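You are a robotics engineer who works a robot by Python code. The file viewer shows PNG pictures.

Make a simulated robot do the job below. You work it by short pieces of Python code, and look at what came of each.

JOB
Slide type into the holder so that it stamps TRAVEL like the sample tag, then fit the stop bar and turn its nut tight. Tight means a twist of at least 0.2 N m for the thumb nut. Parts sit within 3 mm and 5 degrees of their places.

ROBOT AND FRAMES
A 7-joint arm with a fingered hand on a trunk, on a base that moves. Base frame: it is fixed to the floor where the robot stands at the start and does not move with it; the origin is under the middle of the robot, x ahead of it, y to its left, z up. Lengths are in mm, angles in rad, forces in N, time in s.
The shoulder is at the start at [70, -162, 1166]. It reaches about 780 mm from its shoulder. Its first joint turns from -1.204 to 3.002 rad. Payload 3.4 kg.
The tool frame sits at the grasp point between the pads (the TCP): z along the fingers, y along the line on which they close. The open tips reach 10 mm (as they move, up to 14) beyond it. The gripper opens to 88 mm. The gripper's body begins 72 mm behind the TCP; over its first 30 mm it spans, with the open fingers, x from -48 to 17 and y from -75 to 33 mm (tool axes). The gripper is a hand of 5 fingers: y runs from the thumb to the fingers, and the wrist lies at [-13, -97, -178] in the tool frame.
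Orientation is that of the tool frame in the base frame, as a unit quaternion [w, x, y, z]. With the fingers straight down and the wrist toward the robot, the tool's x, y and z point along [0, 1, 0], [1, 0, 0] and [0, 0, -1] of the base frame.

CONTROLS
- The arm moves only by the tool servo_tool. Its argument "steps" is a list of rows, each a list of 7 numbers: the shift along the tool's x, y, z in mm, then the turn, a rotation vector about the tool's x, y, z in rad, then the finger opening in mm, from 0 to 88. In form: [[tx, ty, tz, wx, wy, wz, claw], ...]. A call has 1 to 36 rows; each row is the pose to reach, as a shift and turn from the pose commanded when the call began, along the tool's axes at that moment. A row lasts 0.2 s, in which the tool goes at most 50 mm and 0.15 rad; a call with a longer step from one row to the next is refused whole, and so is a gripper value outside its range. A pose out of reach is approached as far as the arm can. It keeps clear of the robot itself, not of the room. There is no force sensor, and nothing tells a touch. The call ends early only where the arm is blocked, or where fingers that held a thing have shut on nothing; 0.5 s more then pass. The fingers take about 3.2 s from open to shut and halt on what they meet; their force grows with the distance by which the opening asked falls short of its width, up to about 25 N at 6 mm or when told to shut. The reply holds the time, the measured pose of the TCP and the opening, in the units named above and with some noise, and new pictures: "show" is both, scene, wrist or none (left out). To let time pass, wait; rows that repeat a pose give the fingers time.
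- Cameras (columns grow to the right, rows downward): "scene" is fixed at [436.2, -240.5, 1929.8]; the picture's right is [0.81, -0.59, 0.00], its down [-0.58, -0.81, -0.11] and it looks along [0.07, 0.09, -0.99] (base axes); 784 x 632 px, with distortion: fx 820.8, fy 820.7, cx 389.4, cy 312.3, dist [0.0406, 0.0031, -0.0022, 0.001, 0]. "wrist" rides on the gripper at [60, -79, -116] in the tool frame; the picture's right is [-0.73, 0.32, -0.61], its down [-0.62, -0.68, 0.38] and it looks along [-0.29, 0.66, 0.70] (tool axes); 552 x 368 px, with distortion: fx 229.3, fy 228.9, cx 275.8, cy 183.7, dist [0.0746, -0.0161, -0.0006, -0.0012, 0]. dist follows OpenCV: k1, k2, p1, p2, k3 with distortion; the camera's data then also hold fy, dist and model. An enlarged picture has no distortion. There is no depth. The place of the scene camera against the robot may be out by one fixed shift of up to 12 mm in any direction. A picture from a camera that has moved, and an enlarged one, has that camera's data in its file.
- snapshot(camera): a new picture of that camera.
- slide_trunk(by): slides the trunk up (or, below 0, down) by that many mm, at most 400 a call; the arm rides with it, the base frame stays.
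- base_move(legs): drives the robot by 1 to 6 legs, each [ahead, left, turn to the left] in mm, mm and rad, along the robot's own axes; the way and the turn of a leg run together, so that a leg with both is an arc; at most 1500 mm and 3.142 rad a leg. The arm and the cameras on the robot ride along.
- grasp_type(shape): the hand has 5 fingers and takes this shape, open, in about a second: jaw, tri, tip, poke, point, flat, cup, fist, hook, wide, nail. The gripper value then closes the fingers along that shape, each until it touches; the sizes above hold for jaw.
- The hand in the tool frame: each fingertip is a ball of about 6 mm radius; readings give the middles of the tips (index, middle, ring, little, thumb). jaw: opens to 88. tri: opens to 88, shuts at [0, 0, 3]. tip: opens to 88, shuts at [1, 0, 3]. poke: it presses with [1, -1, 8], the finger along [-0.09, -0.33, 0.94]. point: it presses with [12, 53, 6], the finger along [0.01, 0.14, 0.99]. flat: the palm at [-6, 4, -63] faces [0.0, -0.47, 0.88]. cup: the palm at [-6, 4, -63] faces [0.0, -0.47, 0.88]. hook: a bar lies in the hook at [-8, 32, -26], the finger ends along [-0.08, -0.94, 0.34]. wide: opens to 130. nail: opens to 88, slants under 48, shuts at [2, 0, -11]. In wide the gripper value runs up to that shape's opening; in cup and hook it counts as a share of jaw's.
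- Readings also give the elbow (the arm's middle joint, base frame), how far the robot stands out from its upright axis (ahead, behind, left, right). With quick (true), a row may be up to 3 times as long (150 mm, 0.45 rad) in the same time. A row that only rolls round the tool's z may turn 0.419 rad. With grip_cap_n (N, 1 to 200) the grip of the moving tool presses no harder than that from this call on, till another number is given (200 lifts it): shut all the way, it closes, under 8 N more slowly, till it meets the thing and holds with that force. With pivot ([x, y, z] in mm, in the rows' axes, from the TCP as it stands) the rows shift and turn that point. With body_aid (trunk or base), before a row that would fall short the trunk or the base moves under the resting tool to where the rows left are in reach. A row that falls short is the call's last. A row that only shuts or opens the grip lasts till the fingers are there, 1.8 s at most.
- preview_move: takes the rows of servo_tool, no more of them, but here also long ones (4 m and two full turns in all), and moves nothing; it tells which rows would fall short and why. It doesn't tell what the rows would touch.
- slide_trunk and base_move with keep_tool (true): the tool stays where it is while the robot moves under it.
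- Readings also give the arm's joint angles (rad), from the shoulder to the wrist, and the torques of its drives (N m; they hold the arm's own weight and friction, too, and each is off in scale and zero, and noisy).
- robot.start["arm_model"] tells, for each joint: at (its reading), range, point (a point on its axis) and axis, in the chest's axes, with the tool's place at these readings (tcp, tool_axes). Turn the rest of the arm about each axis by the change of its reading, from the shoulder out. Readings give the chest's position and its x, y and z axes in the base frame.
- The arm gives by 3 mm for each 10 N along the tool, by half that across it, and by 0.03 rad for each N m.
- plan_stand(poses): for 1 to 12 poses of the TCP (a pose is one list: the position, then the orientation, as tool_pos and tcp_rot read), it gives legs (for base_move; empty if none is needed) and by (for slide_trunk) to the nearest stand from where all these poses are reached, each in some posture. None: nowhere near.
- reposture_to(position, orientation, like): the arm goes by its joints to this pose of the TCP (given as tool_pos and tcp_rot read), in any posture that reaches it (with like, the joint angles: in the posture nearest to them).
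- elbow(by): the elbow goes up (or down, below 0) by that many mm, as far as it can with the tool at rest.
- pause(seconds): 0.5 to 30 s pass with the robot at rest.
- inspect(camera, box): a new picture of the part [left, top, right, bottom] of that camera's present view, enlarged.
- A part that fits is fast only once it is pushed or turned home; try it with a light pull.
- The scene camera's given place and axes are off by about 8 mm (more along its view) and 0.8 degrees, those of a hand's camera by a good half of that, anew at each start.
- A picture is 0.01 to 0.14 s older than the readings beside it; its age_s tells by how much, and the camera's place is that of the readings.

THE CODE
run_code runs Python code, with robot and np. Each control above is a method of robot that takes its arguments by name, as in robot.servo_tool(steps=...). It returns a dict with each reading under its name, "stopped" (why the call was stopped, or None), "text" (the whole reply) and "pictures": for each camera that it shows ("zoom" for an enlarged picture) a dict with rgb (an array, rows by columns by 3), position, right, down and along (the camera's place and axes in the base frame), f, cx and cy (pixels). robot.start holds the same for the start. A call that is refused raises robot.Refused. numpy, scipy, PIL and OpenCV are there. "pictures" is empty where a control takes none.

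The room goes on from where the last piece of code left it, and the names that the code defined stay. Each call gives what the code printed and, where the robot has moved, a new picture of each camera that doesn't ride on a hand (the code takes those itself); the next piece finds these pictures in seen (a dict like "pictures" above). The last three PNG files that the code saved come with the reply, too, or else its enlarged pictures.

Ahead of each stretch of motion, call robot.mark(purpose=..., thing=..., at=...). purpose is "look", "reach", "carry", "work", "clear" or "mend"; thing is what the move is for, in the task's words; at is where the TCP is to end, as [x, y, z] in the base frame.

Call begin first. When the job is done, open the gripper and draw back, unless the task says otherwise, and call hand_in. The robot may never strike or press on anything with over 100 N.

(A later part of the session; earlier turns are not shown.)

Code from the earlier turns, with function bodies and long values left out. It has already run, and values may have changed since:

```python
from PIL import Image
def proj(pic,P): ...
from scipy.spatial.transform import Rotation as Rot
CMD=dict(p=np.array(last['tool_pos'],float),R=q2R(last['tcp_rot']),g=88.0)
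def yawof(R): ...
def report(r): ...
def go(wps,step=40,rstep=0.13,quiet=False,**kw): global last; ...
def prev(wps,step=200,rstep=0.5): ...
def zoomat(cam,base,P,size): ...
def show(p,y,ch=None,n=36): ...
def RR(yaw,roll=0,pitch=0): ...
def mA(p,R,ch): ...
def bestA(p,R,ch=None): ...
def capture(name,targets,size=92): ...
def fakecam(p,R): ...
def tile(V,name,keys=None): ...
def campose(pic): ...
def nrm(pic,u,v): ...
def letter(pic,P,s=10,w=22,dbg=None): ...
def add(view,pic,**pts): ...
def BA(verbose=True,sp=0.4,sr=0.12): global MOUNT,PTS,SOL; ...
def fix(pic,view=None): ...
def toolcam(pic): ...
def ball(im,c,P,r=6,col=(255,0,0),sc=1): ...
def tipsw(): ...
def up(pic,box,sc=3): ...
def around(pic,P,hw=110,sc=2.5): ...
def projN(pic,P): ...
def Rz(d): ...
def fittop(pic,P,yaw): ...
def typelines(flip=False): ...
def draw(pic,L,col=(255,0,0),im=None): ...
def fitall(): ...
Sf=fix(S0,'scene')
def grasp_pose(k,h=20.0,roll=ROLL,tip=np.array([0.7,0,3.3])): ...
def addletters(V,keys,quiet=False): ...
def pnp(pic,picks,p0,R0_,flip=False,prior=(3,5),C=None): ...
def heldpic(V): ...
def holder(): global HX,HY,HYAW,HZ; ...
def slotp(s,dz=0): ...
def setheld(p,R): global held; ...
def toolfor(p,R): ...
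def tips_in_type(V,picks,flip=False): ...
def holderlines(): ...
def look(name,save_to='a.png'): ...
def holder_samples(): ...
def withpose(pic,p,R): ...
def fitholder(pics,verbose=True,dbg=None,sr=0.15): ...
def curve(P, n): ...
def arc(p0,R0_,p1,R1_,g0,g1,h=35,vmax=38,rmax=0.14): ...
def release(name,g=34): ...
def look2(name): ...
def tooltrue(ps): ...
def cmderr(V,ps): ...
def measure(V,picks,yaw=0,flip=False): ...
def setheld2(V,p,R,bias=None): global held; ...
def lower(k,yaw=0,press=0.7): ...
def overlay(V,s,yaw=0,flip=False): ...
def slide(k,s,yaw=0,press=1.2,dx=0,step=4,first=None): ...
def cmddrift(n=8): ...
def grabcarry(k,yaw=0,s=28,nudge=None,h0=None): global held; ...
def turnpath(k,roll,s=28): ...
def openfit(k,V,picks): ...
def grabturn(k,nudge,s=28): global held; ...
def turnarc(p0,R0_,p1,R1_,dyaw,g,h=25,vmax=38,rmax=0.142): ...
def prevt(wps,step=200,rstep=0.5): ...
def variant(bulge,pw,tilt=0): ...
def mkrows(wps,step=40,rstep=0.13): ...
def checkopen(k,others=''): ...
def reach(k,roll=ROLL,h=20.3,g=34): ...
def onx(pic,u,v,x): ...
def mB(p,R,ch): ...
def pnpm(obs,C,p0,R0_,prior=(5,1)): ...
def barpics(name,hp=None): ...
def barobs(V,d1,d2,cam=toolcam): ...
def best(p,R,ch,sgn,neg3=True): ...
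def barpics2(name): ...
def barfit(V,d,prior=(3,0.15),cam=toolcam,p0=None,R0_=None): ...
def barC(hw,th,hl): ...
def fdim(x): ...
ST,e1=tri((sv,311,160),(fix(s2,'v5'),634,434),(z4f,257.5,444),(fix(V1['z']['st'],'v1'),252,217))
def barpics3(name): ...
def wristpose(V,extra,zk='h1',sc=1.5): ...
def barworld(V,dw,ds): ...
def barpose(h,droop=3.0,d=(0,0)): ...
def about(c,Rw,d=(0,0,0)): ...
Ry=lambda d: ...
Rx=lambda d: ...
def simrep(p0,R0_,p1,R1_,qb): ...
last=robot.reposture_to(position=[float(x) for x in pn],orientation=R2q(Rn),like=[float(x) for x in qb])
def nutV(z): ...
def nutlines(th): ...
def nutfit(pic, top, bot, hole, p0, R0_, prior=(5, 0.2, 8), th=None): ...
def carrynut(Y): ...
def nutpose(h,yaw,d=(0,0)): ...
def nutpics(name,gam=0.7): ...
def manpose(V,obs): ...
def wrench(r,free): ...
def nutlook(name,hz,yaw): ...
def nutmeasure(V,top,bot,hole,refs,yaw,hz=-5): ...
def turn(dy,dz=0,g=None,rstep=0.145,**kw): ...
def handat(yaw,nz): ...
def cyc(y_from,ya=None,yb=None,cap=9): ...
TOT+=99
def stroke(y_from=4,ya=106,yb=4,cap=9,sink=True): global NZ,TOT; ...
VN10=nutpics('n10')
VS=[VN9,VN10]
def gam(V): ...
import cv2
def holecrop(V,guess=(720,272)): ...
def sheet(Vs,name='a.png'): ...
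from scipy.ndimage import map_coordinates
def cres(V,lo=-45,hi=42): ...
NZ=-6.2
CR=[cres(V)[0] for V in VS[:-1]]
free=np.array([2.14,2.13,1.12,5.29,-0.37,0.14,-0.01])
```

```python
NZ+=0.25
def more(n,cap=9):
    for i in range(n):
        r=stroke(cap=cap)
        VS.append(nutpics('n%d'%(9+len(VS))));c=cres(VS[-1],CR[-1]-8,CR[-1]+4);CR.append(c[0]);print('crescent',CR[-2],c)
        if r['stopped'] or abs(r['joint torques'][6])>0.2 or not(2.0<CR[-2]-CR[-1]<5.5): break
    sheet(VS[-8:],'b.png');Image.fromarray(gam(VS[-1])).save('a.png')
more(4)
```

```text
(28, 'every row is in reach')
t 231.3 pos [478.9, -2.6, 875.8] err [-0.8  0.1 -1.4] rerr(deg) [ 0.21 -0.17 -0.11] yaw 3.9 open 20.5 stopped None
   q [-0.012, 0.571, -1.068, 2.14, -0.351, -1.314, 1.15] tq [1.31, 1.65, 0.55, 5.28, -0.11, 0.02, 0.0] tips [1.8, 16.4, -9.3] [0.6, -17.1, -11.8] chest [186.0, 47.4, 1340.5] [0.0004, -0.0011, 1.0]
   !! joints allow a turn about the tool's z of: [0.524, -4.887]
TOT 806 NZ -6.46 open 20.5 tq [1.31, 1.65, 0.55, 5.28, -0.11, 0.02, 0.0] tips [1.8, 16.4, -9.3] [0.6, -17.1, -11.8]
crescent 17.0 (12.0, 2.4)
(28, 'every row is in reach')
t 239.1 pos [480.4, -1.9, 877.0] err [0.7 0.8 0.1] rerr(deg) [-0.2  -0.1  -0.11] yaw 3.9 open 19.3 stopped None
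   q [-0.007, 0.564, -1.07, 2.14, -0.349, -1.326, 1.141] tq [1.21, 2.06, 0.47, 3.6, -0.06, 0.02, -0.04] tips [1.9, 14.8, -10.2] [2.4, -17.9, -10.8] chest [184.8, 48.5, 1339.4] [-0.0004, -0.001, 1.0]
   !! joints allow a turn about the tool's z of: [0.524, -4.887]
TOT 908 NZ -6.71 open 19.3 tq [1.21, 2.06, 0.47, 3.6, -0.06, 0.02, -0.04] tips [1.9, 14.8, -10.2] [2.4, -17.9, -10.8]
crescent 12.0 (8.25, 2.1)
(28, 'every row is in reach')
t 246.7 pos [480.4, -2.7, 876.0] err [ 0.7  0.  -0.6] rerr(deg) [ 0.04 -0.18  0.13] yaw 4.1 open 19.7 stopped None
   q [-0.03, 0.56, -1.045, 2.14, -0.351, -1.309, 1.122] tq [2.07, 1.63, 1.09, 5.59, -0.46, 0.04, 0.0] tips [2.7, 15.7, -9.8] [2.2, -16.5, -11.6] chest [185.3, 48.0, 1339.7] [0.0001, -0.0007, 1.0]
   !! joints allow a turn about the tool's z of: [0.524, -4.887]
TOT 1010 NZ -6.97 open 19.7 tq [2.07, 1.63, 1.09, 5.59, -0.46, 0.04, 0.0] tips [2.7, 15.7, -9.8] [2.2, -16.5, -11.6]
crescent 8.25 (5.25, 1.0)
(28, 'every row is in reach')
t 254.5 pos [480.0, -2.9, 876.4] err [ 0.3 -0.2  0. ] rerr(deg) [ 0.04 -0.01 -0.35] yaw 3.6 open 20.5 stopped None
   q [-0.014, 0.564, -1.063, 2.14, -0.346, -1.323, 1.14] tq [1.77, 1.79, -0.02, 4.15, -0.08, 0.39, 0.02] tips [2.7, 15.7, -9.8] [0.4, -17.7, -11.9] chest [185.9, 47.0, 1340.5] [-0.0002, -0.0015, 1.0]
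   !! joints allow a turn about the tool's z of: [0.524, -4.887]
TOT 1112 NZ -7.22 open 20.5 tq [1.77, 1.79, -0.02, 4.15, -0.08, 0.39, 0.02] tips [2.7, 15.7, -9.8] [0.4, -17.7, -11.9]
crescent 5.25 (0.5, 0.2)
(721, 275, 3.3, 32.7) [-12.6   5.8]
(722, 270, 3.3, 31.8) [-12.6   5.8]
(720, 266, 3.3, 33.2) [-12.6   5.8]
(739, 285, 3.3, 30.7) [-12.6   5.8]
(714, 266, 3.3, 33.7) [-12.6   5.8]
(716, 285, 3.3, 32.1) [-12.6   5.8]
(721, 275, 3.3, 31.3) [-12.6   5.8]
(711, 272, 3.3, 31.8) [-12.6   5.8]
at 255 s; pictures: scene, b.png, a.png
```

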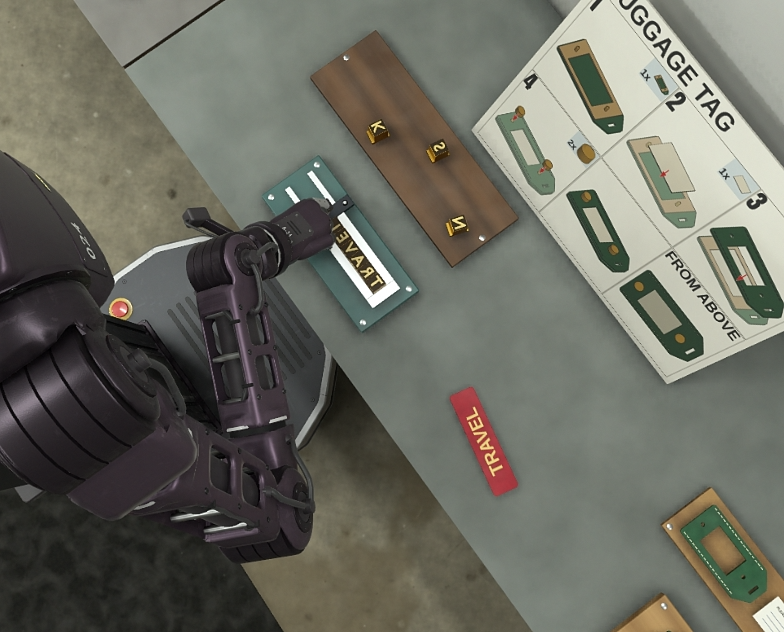

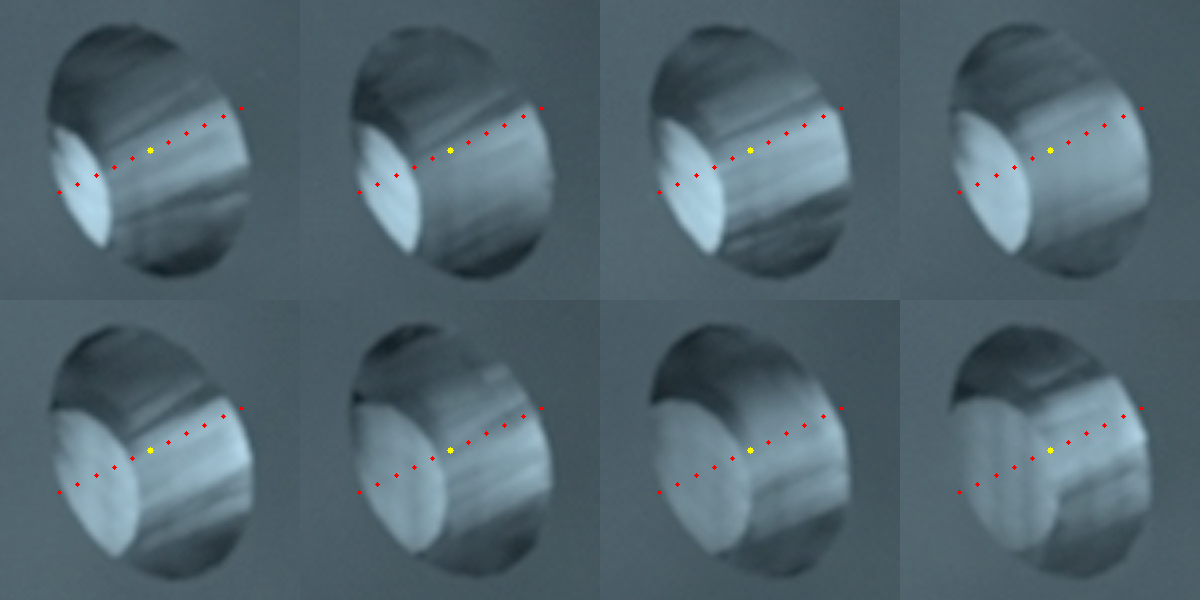

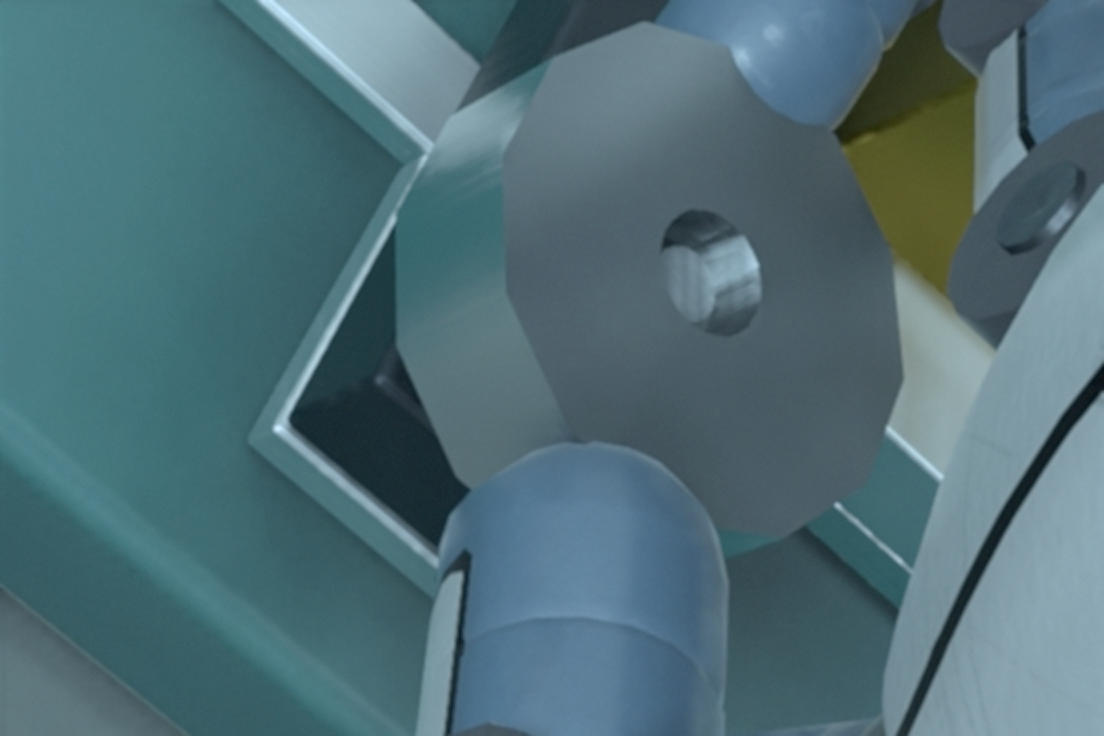

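```python
PITCH=1.0;NZ=-7.6
def cres2(V,lo,hi):
    # fit the stud's far rim as an ellipse arc, either polarity
    if 'hc' not in V:V['hc']=holecrop(V)
    c,info,d=V['hc'];g=cv2.GaussianBlur(cv2.cvtColor(c,cv2.COLOR_RGB2GRAY).astype(np.float32),(0,0),1.0);dn=d/np.linalg.norm(d)
    gx=cv2.Sobel(g,cv2.CV_32F,1,0);gy=cv2.Sobel(g,cv2.CV_32F,0,1)
    pic=withpose(VN10['pic'],*VN10['ps']);a=np.linspace(0,2*np.pi,120,endpoint=False);cc=np.array([480.17,-1.79,894.2])
    U=np.c_[np.cos(a),np.sin(a),0*a];E=(projN(pic,cc+SR*U)-proj(pic,cc));T=np.roll(E,-1,0)-np.roll(E,1,0);N=np.c_[T[:,1],-T[:,0]];N/=np.linalg.norm(N,axis=1)[:,None]
    m=(E@dn)<-8;E=E[m];N=N[m];ks=np.arange(lo,hi,0.25);S=[]
    for k in ks:
        P=75+E+k*dn;S.append(np.minimum(np.abs(map_coordinates(gx,P.T[::-1],order=1)*N[:,0]+map_coordinates(gy,P.T[::-1],order=1)*N[:,1]),40).mean())
    return float(ks[np.argmax(S)]),round(float(max(S)),1)
for SR in (2.4,2.6,2.8,3.0):print(SR,[cres2(V,20,90) for V in VS])
```

```text
2.4 [(66.0, 23.4), (61.75, 25.6), (60.75, 28.1), (57.5, 30.3), (54.75, 32.1), (51.25, 31.4), (46.25, 34.2), (41.75, 34.0), (39.0, 31.7), (37.5, 27.3)]
2.6 [(69.0, 20.5), (65.5, 22.8), (65.0, 24.6), (61.25, 26.7), (58.0, 27.8), (54.5, 26.5), (49.25, 27.6), (45.0, 29.5), (42.25, 23.9), (40.25, 25.4)]
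2.8 [(72.0, 19.1), (68.5, 21.2), (68.0, 22.7), (64.0, 24.7), (60.75, 24.9), (57.25, 23.9), (52.25, 23.8), (48.0, 23.8), (44.0, 19.1), (43.75, 22.6)]
3.0 [(75.25, 17.7), (71.75, 19.7), (71.0, 21.1), (66.75, 22.3), (63.5, 22.4), (60.0, 21.6), (54.5, 21.2), (50.5, 20.0), (46.75, 17.2), (47.0, 18.8)]
at 255 s; pictures: none, as the robot has not moved
```

```python
SR=2.4
def regrip(y_from=4,ya=106,cap=14):
    w=[(CMD['p'],CMD['R'],33)]
    n=int(np.ceil(np.radians(ya-y_from)/0.146));w+=[handat(y_from+(ya-y_from)*(i+1)/n,NZ)+(33,) for i in range(n)]
    w+=[handat(ya,NZ)+(0,)]
    t=prevt(w);assert 'every' in t[1],t
    robot.mark(purpose='work',thing='thumb nut',at=[float(x) for x in w[-1][0]])
    return go(w,rstep=0.1499,grip_cap_n=cap)
def twist(ya,yb,sink=True,da=0.146,**kw):
    global NZ,TOT
    dz=PITCH*(ya-yb)/360*sink
    n=int(np.ceil(np.radians(ya-yb)/da));w=[handat(ya+(yb-ya)*(i+1)/n,NZ-dz*(i+1)/n)+(0,) for i in range(n)]
    t=prevt(w);assert 'every' in t[1],t
    robot.mark(purpose='work',thing='thumb nut',at=[float(x) for x in w[-1][0]])
    r=go(w,rstep=0.1499,**kw);NZ-=dz;TOT+=ya-yb;return r
regrip(cap=14);VA=nutpics('na');Image.fromarray(gam(VA)).save('c.png')
twist(106,4);VS.append(nutpics('n%d'%(9+len(VS))))
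print([cres2(V,10,70) for V in (VS[-2],VA,VS[-1])])
sheet([VS[-3],VS[-2],VA,VS[-1]],'b.png')
```

```text
t 259.6 pos [477.3, -0.5, 873.9] err [-2.3 -0.1 -2.1] rerr(deg) [ 0.06  0.07 -0.26] yaw 105.7 open 20.3 stopped None
   q [1.141, 0.684, -2.135, 1.847, 1.532, -0.37, -0.888] tq [11.23, 2.04, 3.44, 1.84, -0.09, 0.53, -0.05] tips [1.5, 14.7, -10.6] [2.2, -18.1, -12.3] chest [185.5, 47.6, 1339.7] [0.0003, -0.0014, 1.0]
   !! joints allow a turn about the tool's z of: [0.0, -3.316]
t 262.7 pos [479.7, -0.3, 874.8] err [-0.   2.4 -0.9] rerr(deg) [-0.11 -0.18 -0.52] yaw 3.5 open 18.9 stopped None
   q [-0.017, 0.559, -1.065, 2.133, -0.36, -1.319, 1.147] tq [1.79, 2.76, 1.09, 4.18, -0.53, -0.64, -0.07] tips [2.1, 15.5, -9.2] [2.1, -17.1, -11.2] chest [186.1, 49.0, 1339.3] [0.0002, -0.0003, 1.0]
   !! joints allow a turn about the tool's z of: [0.524, -4.887]
[(37.5, 27.3), (34.75, 28.2), (32.0, 24.9)]
(721, 275, 3.3, 31.3) [-12.6   5.8]
(711, 272, 3.3, 31.8) [-12.6   5.8]
(759, 283, 3.3, 20.3) [-12.6   5.8]
(752, 290, 3.3, 28.9) [-12.6   5.8]
at 263 s; pictures: scene, c.png, a.png, b.png
```

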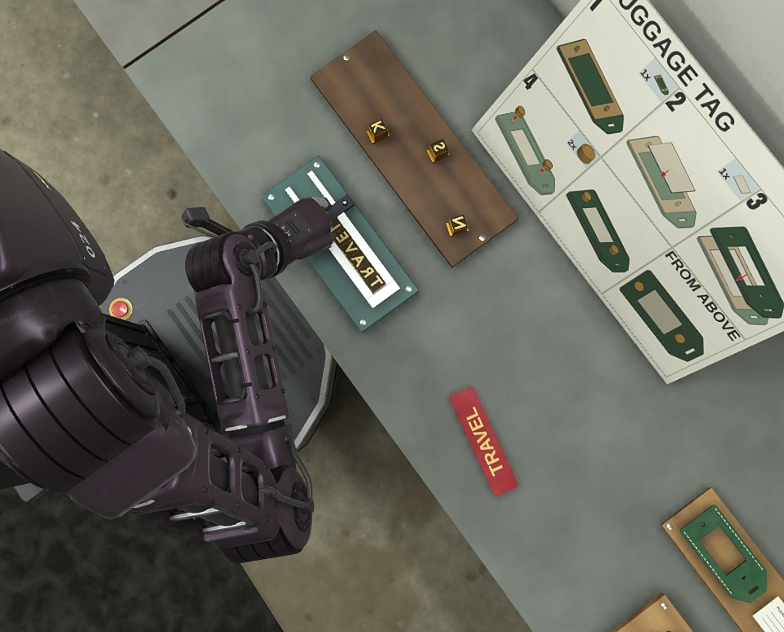

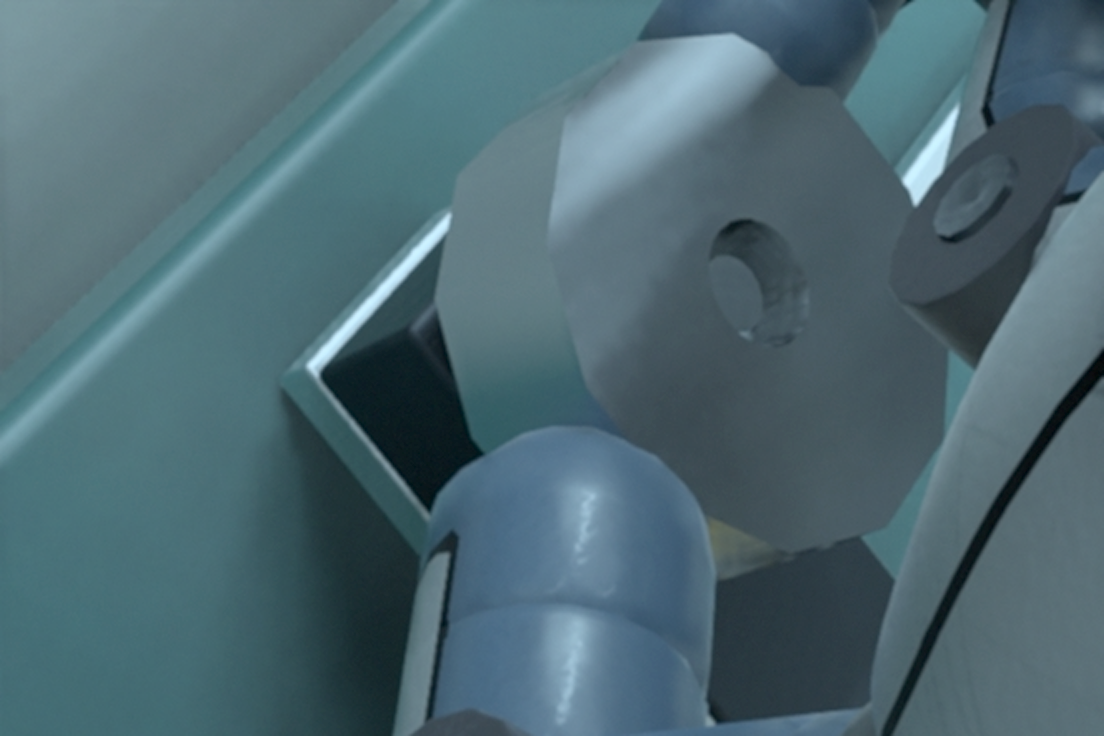

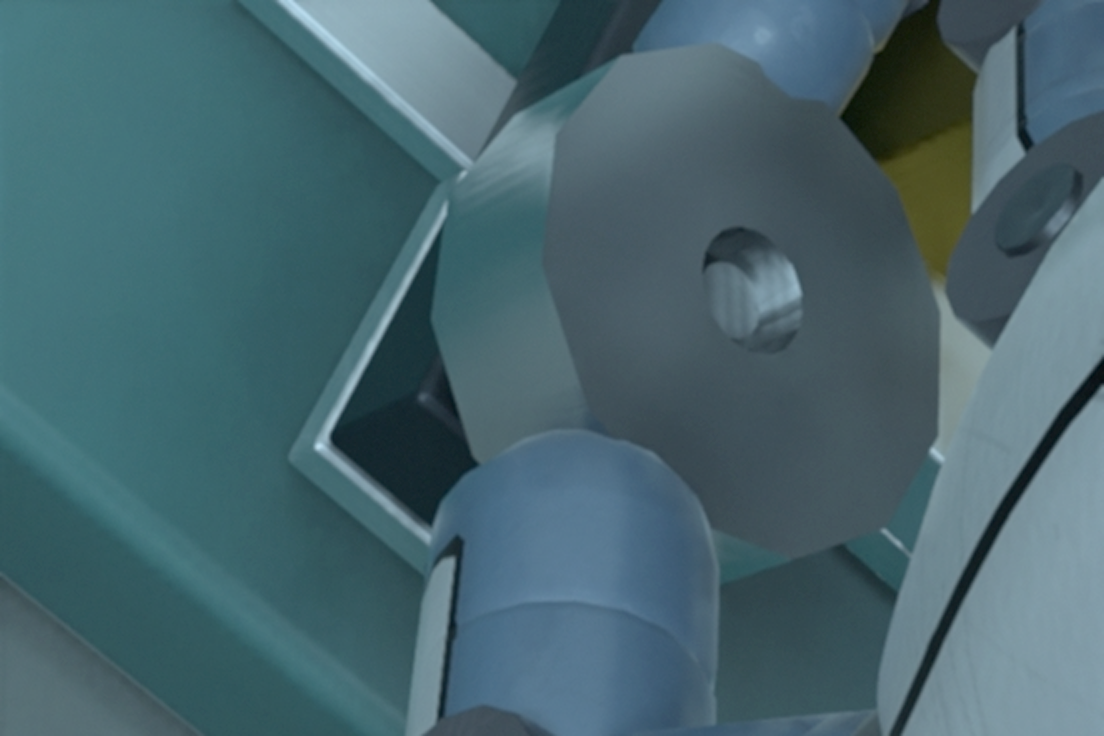

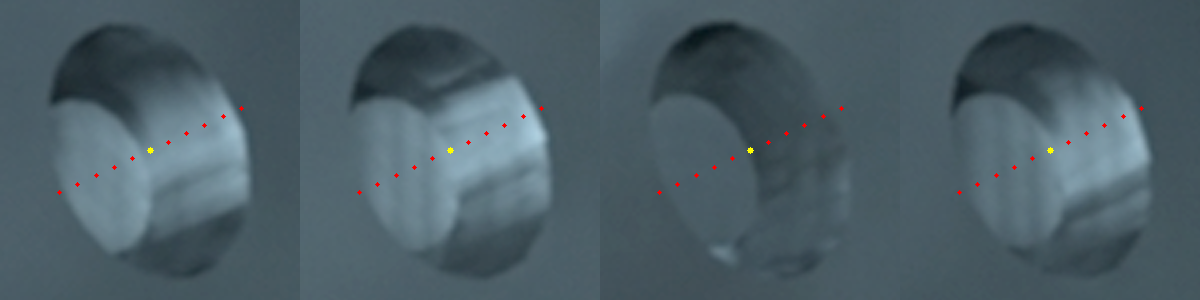

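```python
NZ+=0.3
CR2=[cres2(V,10,90)[0] for V in VS]
def more(n,cap=12):
    for i in range(n):
        r=stroke(cap=cap)
        V=nutpics('n%d'%(9+len(VS)));V['hc']=holecrop(V,(735,278));VS.append(V);c=cres2(V,CR2[-1]-10,CR2[-1]+6);CR2.append(c[0]);print('stud',CR2[-2],c)
        if r['stopped'] or abs(r['joint torques'][6])>0.15 or not(2.0<CR2[-2]-CR2[-1]<6.5): break
    sheet(VS[-4:],'b.png');Image.fromarray(gam(VS[-1])).save('a.png')
more(3)
print(CR2)
```

```text
(28, 'every row is in reach')
t 270.7 pos [479.5, -3.9, 875.9] err [-0.2 -1.2  0.1] rerr(deg) [ 0.29 -0.25 -0.19] yaw 3.8 open 19.4 stopped None
   q [-0.016, 0.565, -1.063, 2.135, -0.351, -1.312, 1.145] tq [1.25, 2.53, 0.14, 3.31, 0.05, -0.39, -0.1] tips [2.1, 16.1, -9.8] [1.5, -18.4, -11.5] chest [185.0, 46.5, 1341.4] [0.0, -0.0009, 1.0]
   !! joints allow a turn about the tool's z of: [0.524, -4.887]
TOT 1316 NZ -7.87 open 19.4 tq [1.25, 2.53, 0.14, 3.31, 0.05, -0.39, -0.1] tips [2.1, 16.1, -9.8] [1.5, -18.4, -11.5]
stud 32.0 (27.5, 23.9)
(28, 'every row is in reach')
t 278.6 pos [479.3, -3.9, 876.1] err [-0.4 -1.2  0.6] rerr(deg) [ 0.04 -0.01 -0.19] yaw 3.8 open 18.7 stopped None
   q [-0.035, 0.555, -1.038, 2.136, -0.353, -1.309, 1.119] tq [0.59, 1.31, -0.17, 4.69, 0.13, 0.13, -0.02] tips [2.5, 14.7, -10.1] [0.4, -19.0, -10.9] chest [184.9, 46.2, 1341.4] [0.0, -0.0012, 1.0]
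   !! joints allow a turn about the tool's z of: [0.524, -4.887]
TOT 1418 NZ -8.15 open 18.7 tq [0.59, 1.31, -0.17, 4.69, 0.13, 0.13, -0.02] tips [2.5, 14.7, -10.1] [0.4, -19.0, -10.9]
stud 27.5 (23.25, 26.3)
(28, 'every row is in reach')
t 286.2 pos [480.5, -3.0, 874.9] err [ 0.8 -0.3 -0.3] rerr(deg) [ 0.22 -0.33 -0.27] yaw 3.7 open 19.5 stopped None
   q [-0.026, 0.56, -1.052, 2.131, -0.356, -1.304, 1.138] tq [1.66, 2.17, 0.85, 4.68, -0.3, -0.12, -0.06] tips [2.5, 14.7, -10.1] [1.4, -18.4, -12.1] chest [184.7, 47.6, 1339.7] [0.0001, -0.0006, 1.0]
   !! joints allow a turn about the tool's z of: [0.524, -4.887]
TOT 1520 NZ -8.43 open 19.5 tq [1.66, 2.17, 0.85, 4.68, -0.3, -0.12, -0.06] tips [2.5, 14.7, -10.1] [1.4, -18.4, -12.1]
stud 23.25 (20.0, 24.8)
(752, 290, 3.3, 28.9) [-12.6   5.8]
(718, 280, 3.3, 28.6) [-12.6   5.8]
(696, 279, 3.3, 30.3) [-12.6   5.8]
(736, 271, 3.3, 27.6) [-12.6   5.8]
[66.0, 61.75, 60.75, 57.5, 54.75, 51.25, 46.25, 41.75, 39.0, 37.5, 32.0, 27.5, 23.25, 20.0]
at 286 s; pictures: scene, b.png, a.png
```

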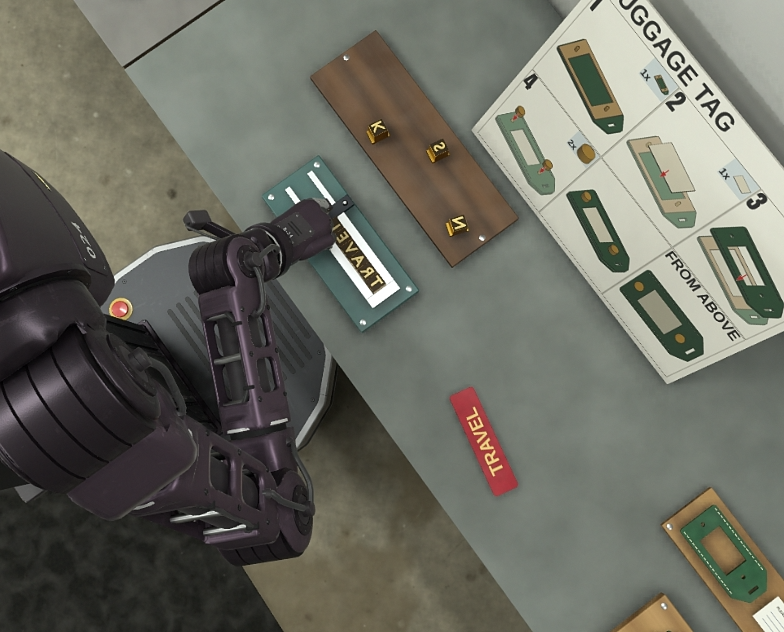

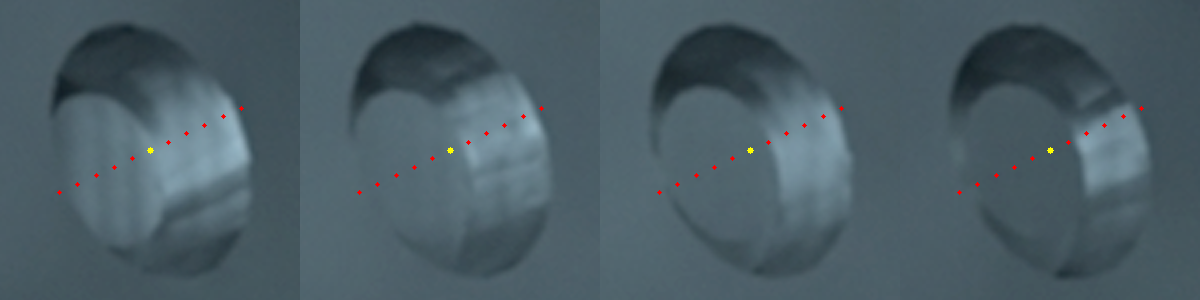

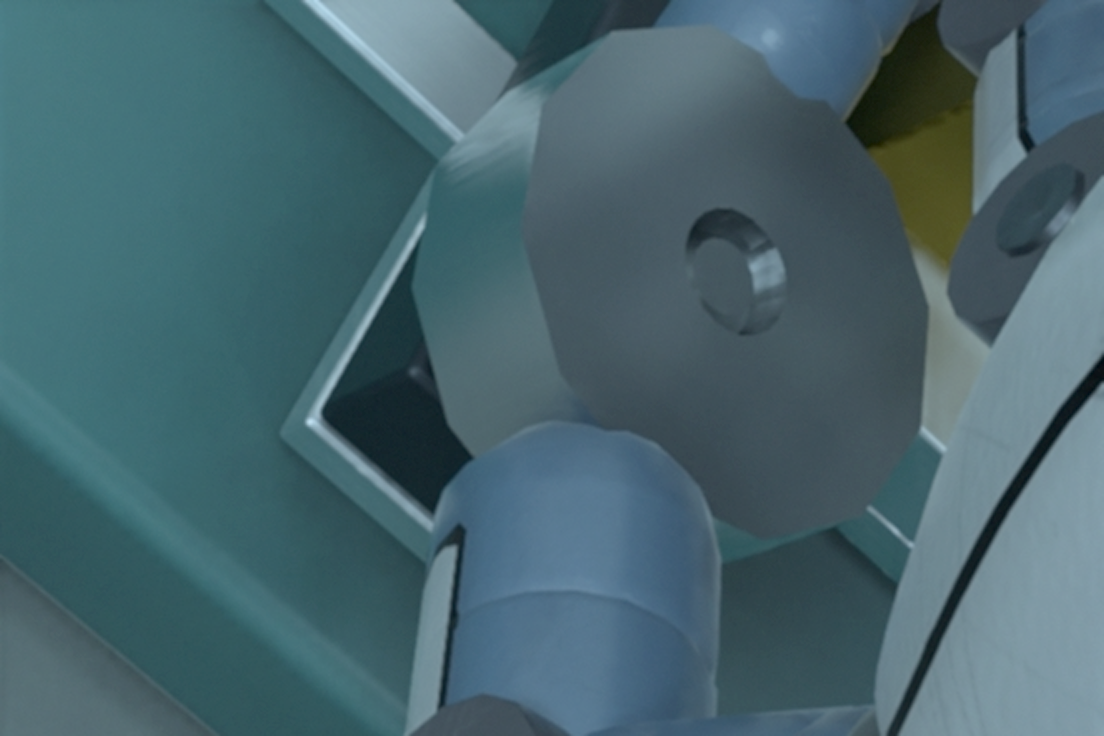

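```python
NZ+=0.2
more(3)
print(CR2)
```

```text
(28, 'every row is in reach')
t 293.8 pos [480.4, -3.5, 875.4] err [ 0.7 -0.8  0.3] rerr(deg) [ 0.45 -0.24  0.05] yaw 4.0 open 20.2 stopped None
   q [-0.021, 0.567, -1.054, 2.133, -0.347, -1.297, 1.14] tq [1.98, 1.74, 1.11, 4.98, -0.28, -0.16, 0.08] tips [3.0, 15.7, -10.5] [-0.5, -17.2, -11.3] chest [185.7, 47.6, 1340.4] [0.0, -0.0009, 1.0]
   !! joints allow a turn about the tool's z of: [0.524, -4.887]
TOT 1622 NZ -8.52 open 20.2 tq [1.98, 1.74, 1.11, 4.98, -0.28, -0.16, 0.08] tips [3.0, 15.7, -10.5] [-0.5, -17.2, -11.3]
stud 20.0 (16.5, 27.3)
(28, 'every row is in reach')
t 301.5 pos [479.4, 10.1, 875.2] err [-0.3 12.8  0.4] rerr(deg) [0.44 0.08 0.22] yaw 4.2 open 8.4 stopped None
   q [-0.012, 0.55, -1.072, 2.128, -0.349, -1.311, 1.145] tq [3.18, 13.42, 7.0, -1.17, -2.31, -5.57, -0.51] tips [3.6, 9.0, -9.7] [3.6, -10.3, -13.5] chest [185.3, 55.2, 1339.9] [0.0001, 0.0047, 1.0]
   !! joints allow a turn about the tool's z of: [0.524, -4.887]
TOT 1724 NZ -8.8 open 8.4 tq [3.18, 13.42, 7.0, -1.17, -2.31, -5.57, -0.51] tips [3.6, 9.0, -9.7] [3.6, -10.3, -13.5]
stud 16.5 (20.5, 1.6)
(696, 279, 3.3, 30.3) [-12.6   5.8]
(736, 271, 3.3, 27.6) [-12.6   5.8]
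(714, 279, 3.3, 29.3) [-12.6   5.8]
(755, 294, 3.0, 9.5) [-12.6   5.8]
[66.0, 61.75, 60.75, 57.5, 54.75, 51.25, 46.25, 41.75, 39.0, 37.5, 32.0, 27.5, 23.25, 20.0, 16.5, 20.5]
at 301 s; pictures: scene, b.png, a.png
```

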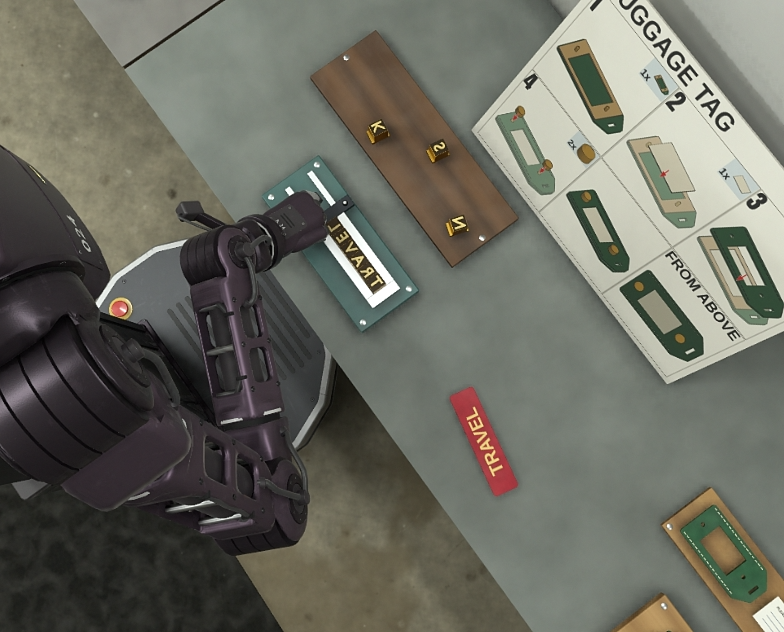

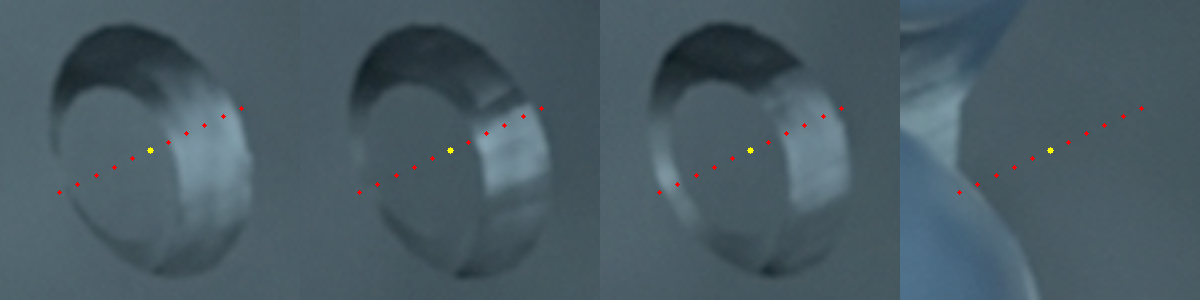

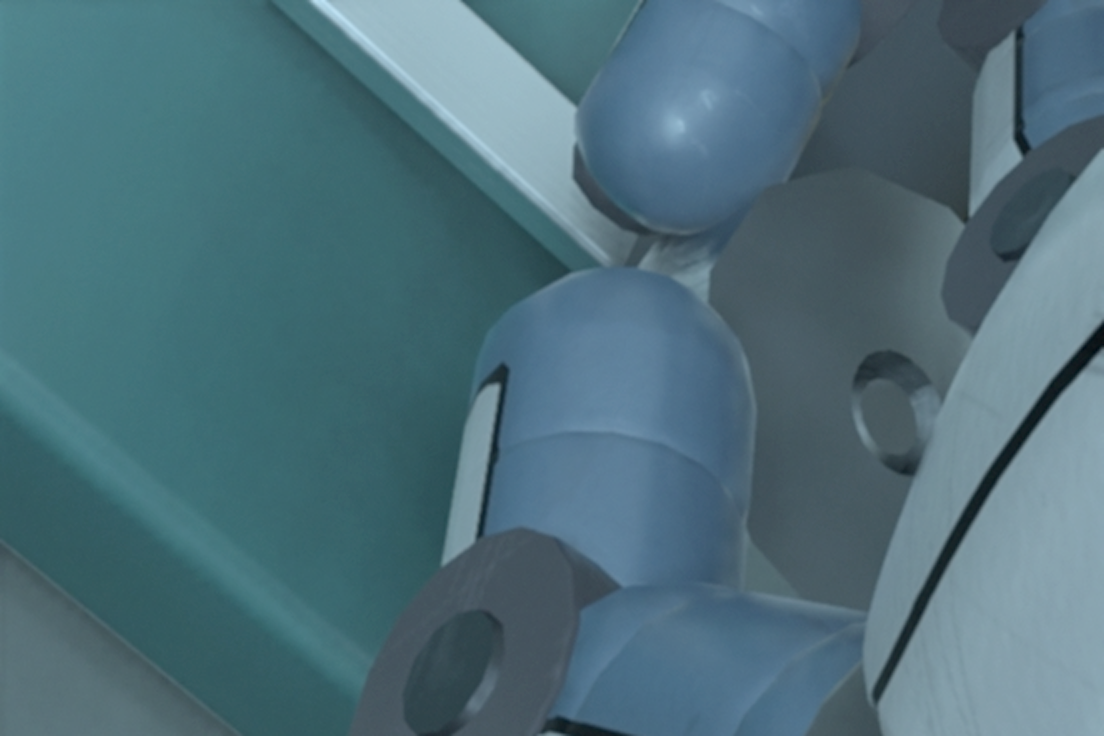

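```python
wrench(last,free)
V=VS[-1]
Image.fromarray(np.clip(255*(up(V['z']['wide'],(0,0,552,368),2)['rgb']/255.)**0.7,0,255).astype(np.uint8)).save('a.png')
sc=fix(zoomat('scene',Sf,[500,-10,885],110),'scene');Image.fromarray(sc['rgb']).save('c.png')
V['hc']=holecrop(V,(898,412));print(cres2(V,0,40));sheet(VS[-4:],'b.png')
print(last['fingertips'])
```

```text
wrench on world [  4.08 -21.43  -0.18  -1.26   1.03  -1.09]
(18.25, 20.5)
(696, 279, 3.3, 30.3) [-12.6   5.8]
(736, 271, 3.3, 27.6) [-12.6   5.8]
(714, 279, 3.3, 29.3) [-12.6   5.8]
(898, 412, 3.2, 27.5) [-12.6   5.8]
[[3.6, 9.0, -9.7], [-7.1, -2.3, -49.5], [-21.4, -3.4, -54.5], [-31.5, -5.0, -59.3], [3.6, -10.3, -13.5]]
at 301 s; pictures: a.png, c.png, b.png
```

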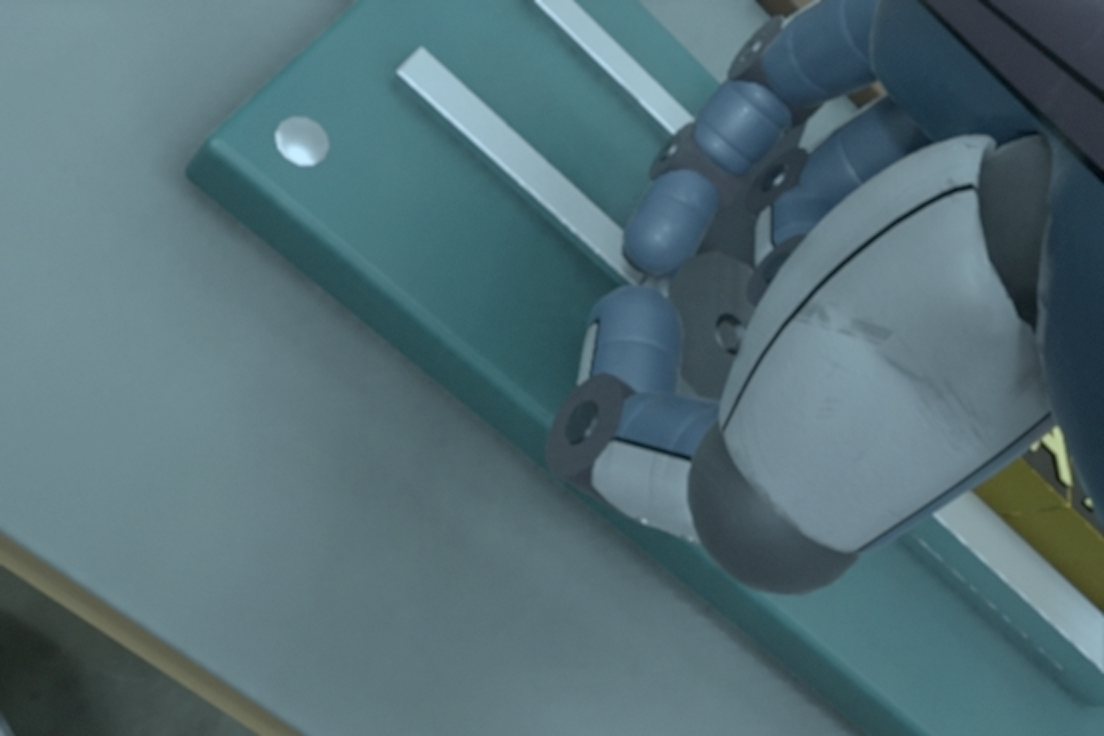

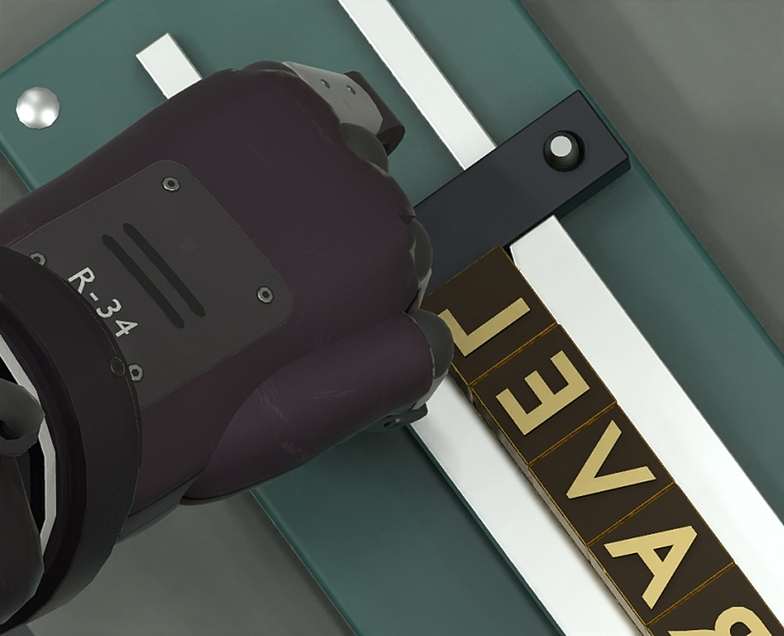

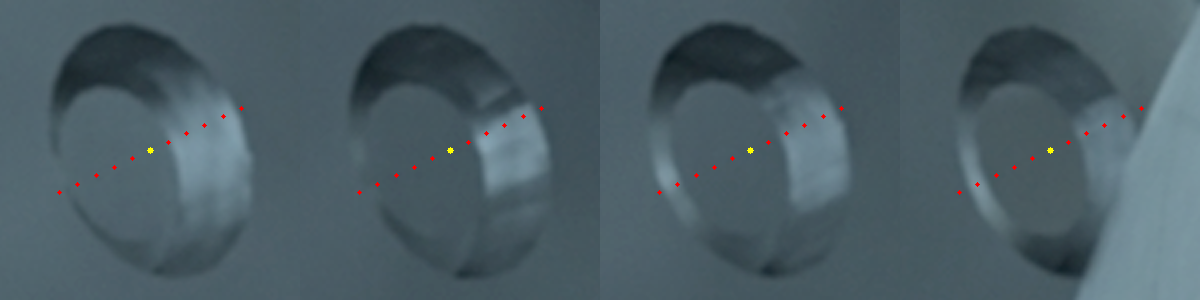

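```python
print(np.degrees(np.arctan2(nutV(0)[:,1],nutV(0)[:,0])).round(1))
V=VS[-1];pic=withpose(V['pic'],*campose(fix(V['base'])))
p,R=nutfit(pic,[(712,272),(762,192),(851,168),(950,205),(748,535)],[],(898,412),ST+[0,0,-8.6],Rz(0),prior=(5,1,20),th=0.01)
ny=Rot.from_matrix(R).as_euler('zyx',degrees=True)[0];print('nut yaw',ny)
va=np.degrees(np.arctan2(nutV(0)[0,1],nutV(0)[0,0]))
ya=45+((ny+va+15-45)%30);print('start yaw',ya)
NZ=-8.6
off=np.array([0,10.,0])
w=[(CMD['p']+off,CMD['R'],14),(CMD['p']+off,CMD['R'],33)]
n=int(np.ceil(np.radians(ya-4)/0.146))
for i in range(n):
    pp,RRr=handat(4+(ya-4)*(i+1)/n,NZ);w.append((pp+off*max(0,1-(i+1)/3),RRr,33))
w.append(handat(ya,NZ)+(0,))
t=prevt(w);print(t);assert 'every' in t[1]
robot.mark(purpose='work',thing='thumb nut',at=[float(x) for x in w[-1][0]])
r=go(w,rstep=0.1499,grip_cap_n=25)
VT=[nutpics('t0')];RT=[r]
```

```text
[  15.   45.   75.  105.  135.  165. -165. -135. -105.  -75.  -45.  -15.]
nut base [481.91  -2.84 878.77] rot [-0.93 -0.78 -8.58] th 9.2 rms 2.39
nut yaw -8.5860467080243
start yaw 51.4139532919757
(9, 'every row is in reach')
t 305.4 pos [479.2, -1.4, 874.8] err [-1.   0.2 -0.2] rerr(deg) [-0.04  0.19 -0.06] yaw 51.4 open 20.2 stopped None
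   q [0.305, 0.822, -1.283, 2.096, 0.213, -0.78, 0.497] tq [4.06, 3.82, 1.51, 4.34, -0.06, 0.39, -0.05] tips [2.0, 15.5, -9.6] [0.4, -16.4, -11.9] chest [185.0, 46.5, 1341.1] [0.0, -0.0017, 1.0]
   !! joints allow a turn about the tool's z of: [1.396, -4.189]
at 305 s; pictures: scene, a.png
```

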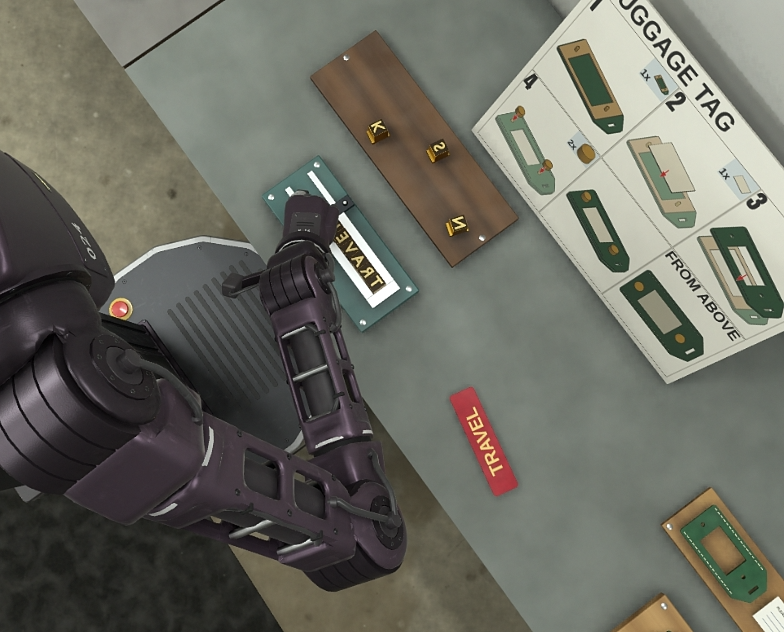

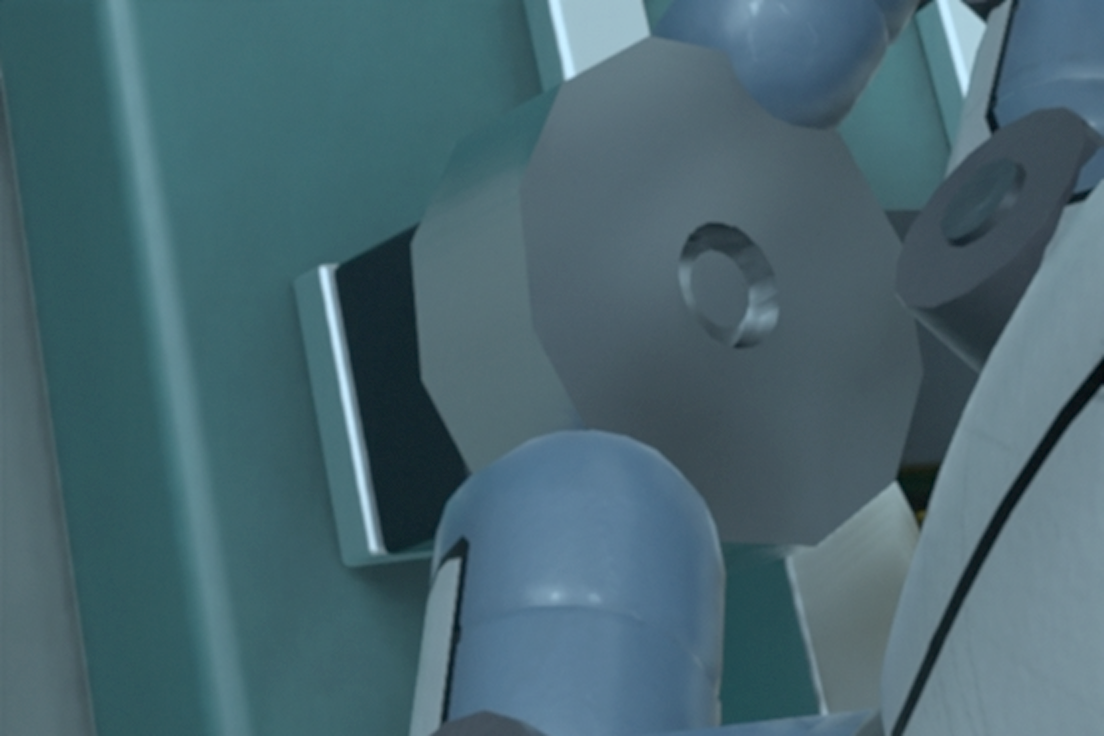

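```python
def nutyaw(V,top,bot,hole,refs,guess):
    ps=manpose(V,[(V['pic'],P,uv) for P,uv in refs]);V['ps']=ps;cmderr(V,ps);pic=withpose(V['pic'],*ps)
    p,R=nutfit(pic,top,bot,hole,ST+[0,0,-8.6],Rz(guess),prior=(5,0.5,30),th=0.01)
    ny=Rot.from_matrix(R).as_euler('zyx',degrees=True)[0]
    pt,Rt=tooltrue(ps);print('nut yaw %.1f'%ny,'tips rel nut base',(pt+Rt@V['tips'][0]-p).round(1),(pt+Rt@V['tips'][4]-p).round(1));return ny
nutyaw(VT[0],[(652,36),(560,83),(521,190),(533,325),(815,546),(896,482),(922,370)],[(412,240),(421,378)],(729,285),[(PTS['pa'],(325,267)),(PTS['pb'],(376,552))],-8.6)
FREE51=np.array(RT[0]['joint torques'])
YC=ya
r=twist(YC,YC-20,sink=False,da=0.06);YC-=20
RT.append(r);VT.append(nutpics('t1'))
```

```text
cam corr [ 0.12  0.56 -0.48 -0.01 -0.    0.01] res mm [-0.06  0.09  0.05 -0.09]
t0 true-cmd [0.55 0.13 0.44] [0.03 0.03 0.05]
nut base [481.09  -1.14 880.95] rot [ 0.25 -0.18  0.32] th 9.2 rms 1.94
nut yaw -8.3 tips rel nut base [ 7.7 12.9  4.4] [-11.  -13.1   6.1]
t 306.9 pos [478.9, -0.9, 875.7] err [-1.2  1.2  0.7] rerr(deg) [ 0.29 -0.15  0.53] yaw 31.9 open 18.8 stopped None
   q [0.115, 0.735, -1.14, 2.14, -0.065, -0.983, 0.796] tq [3.39, 4.32, 1.96, 2.96, -0.31, -0.65, 0.09] tips [4.2, 15.5, -10.1] [-3.7, -18.0, -11.6] chest [185.7, 47.3, 1339.8] [-0.0005, -0.0007, 1.0]
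   !! joints allow a turn about the tool's z of: [1.047, -4.538]
at 307 s; pictures: scene, a.png
```

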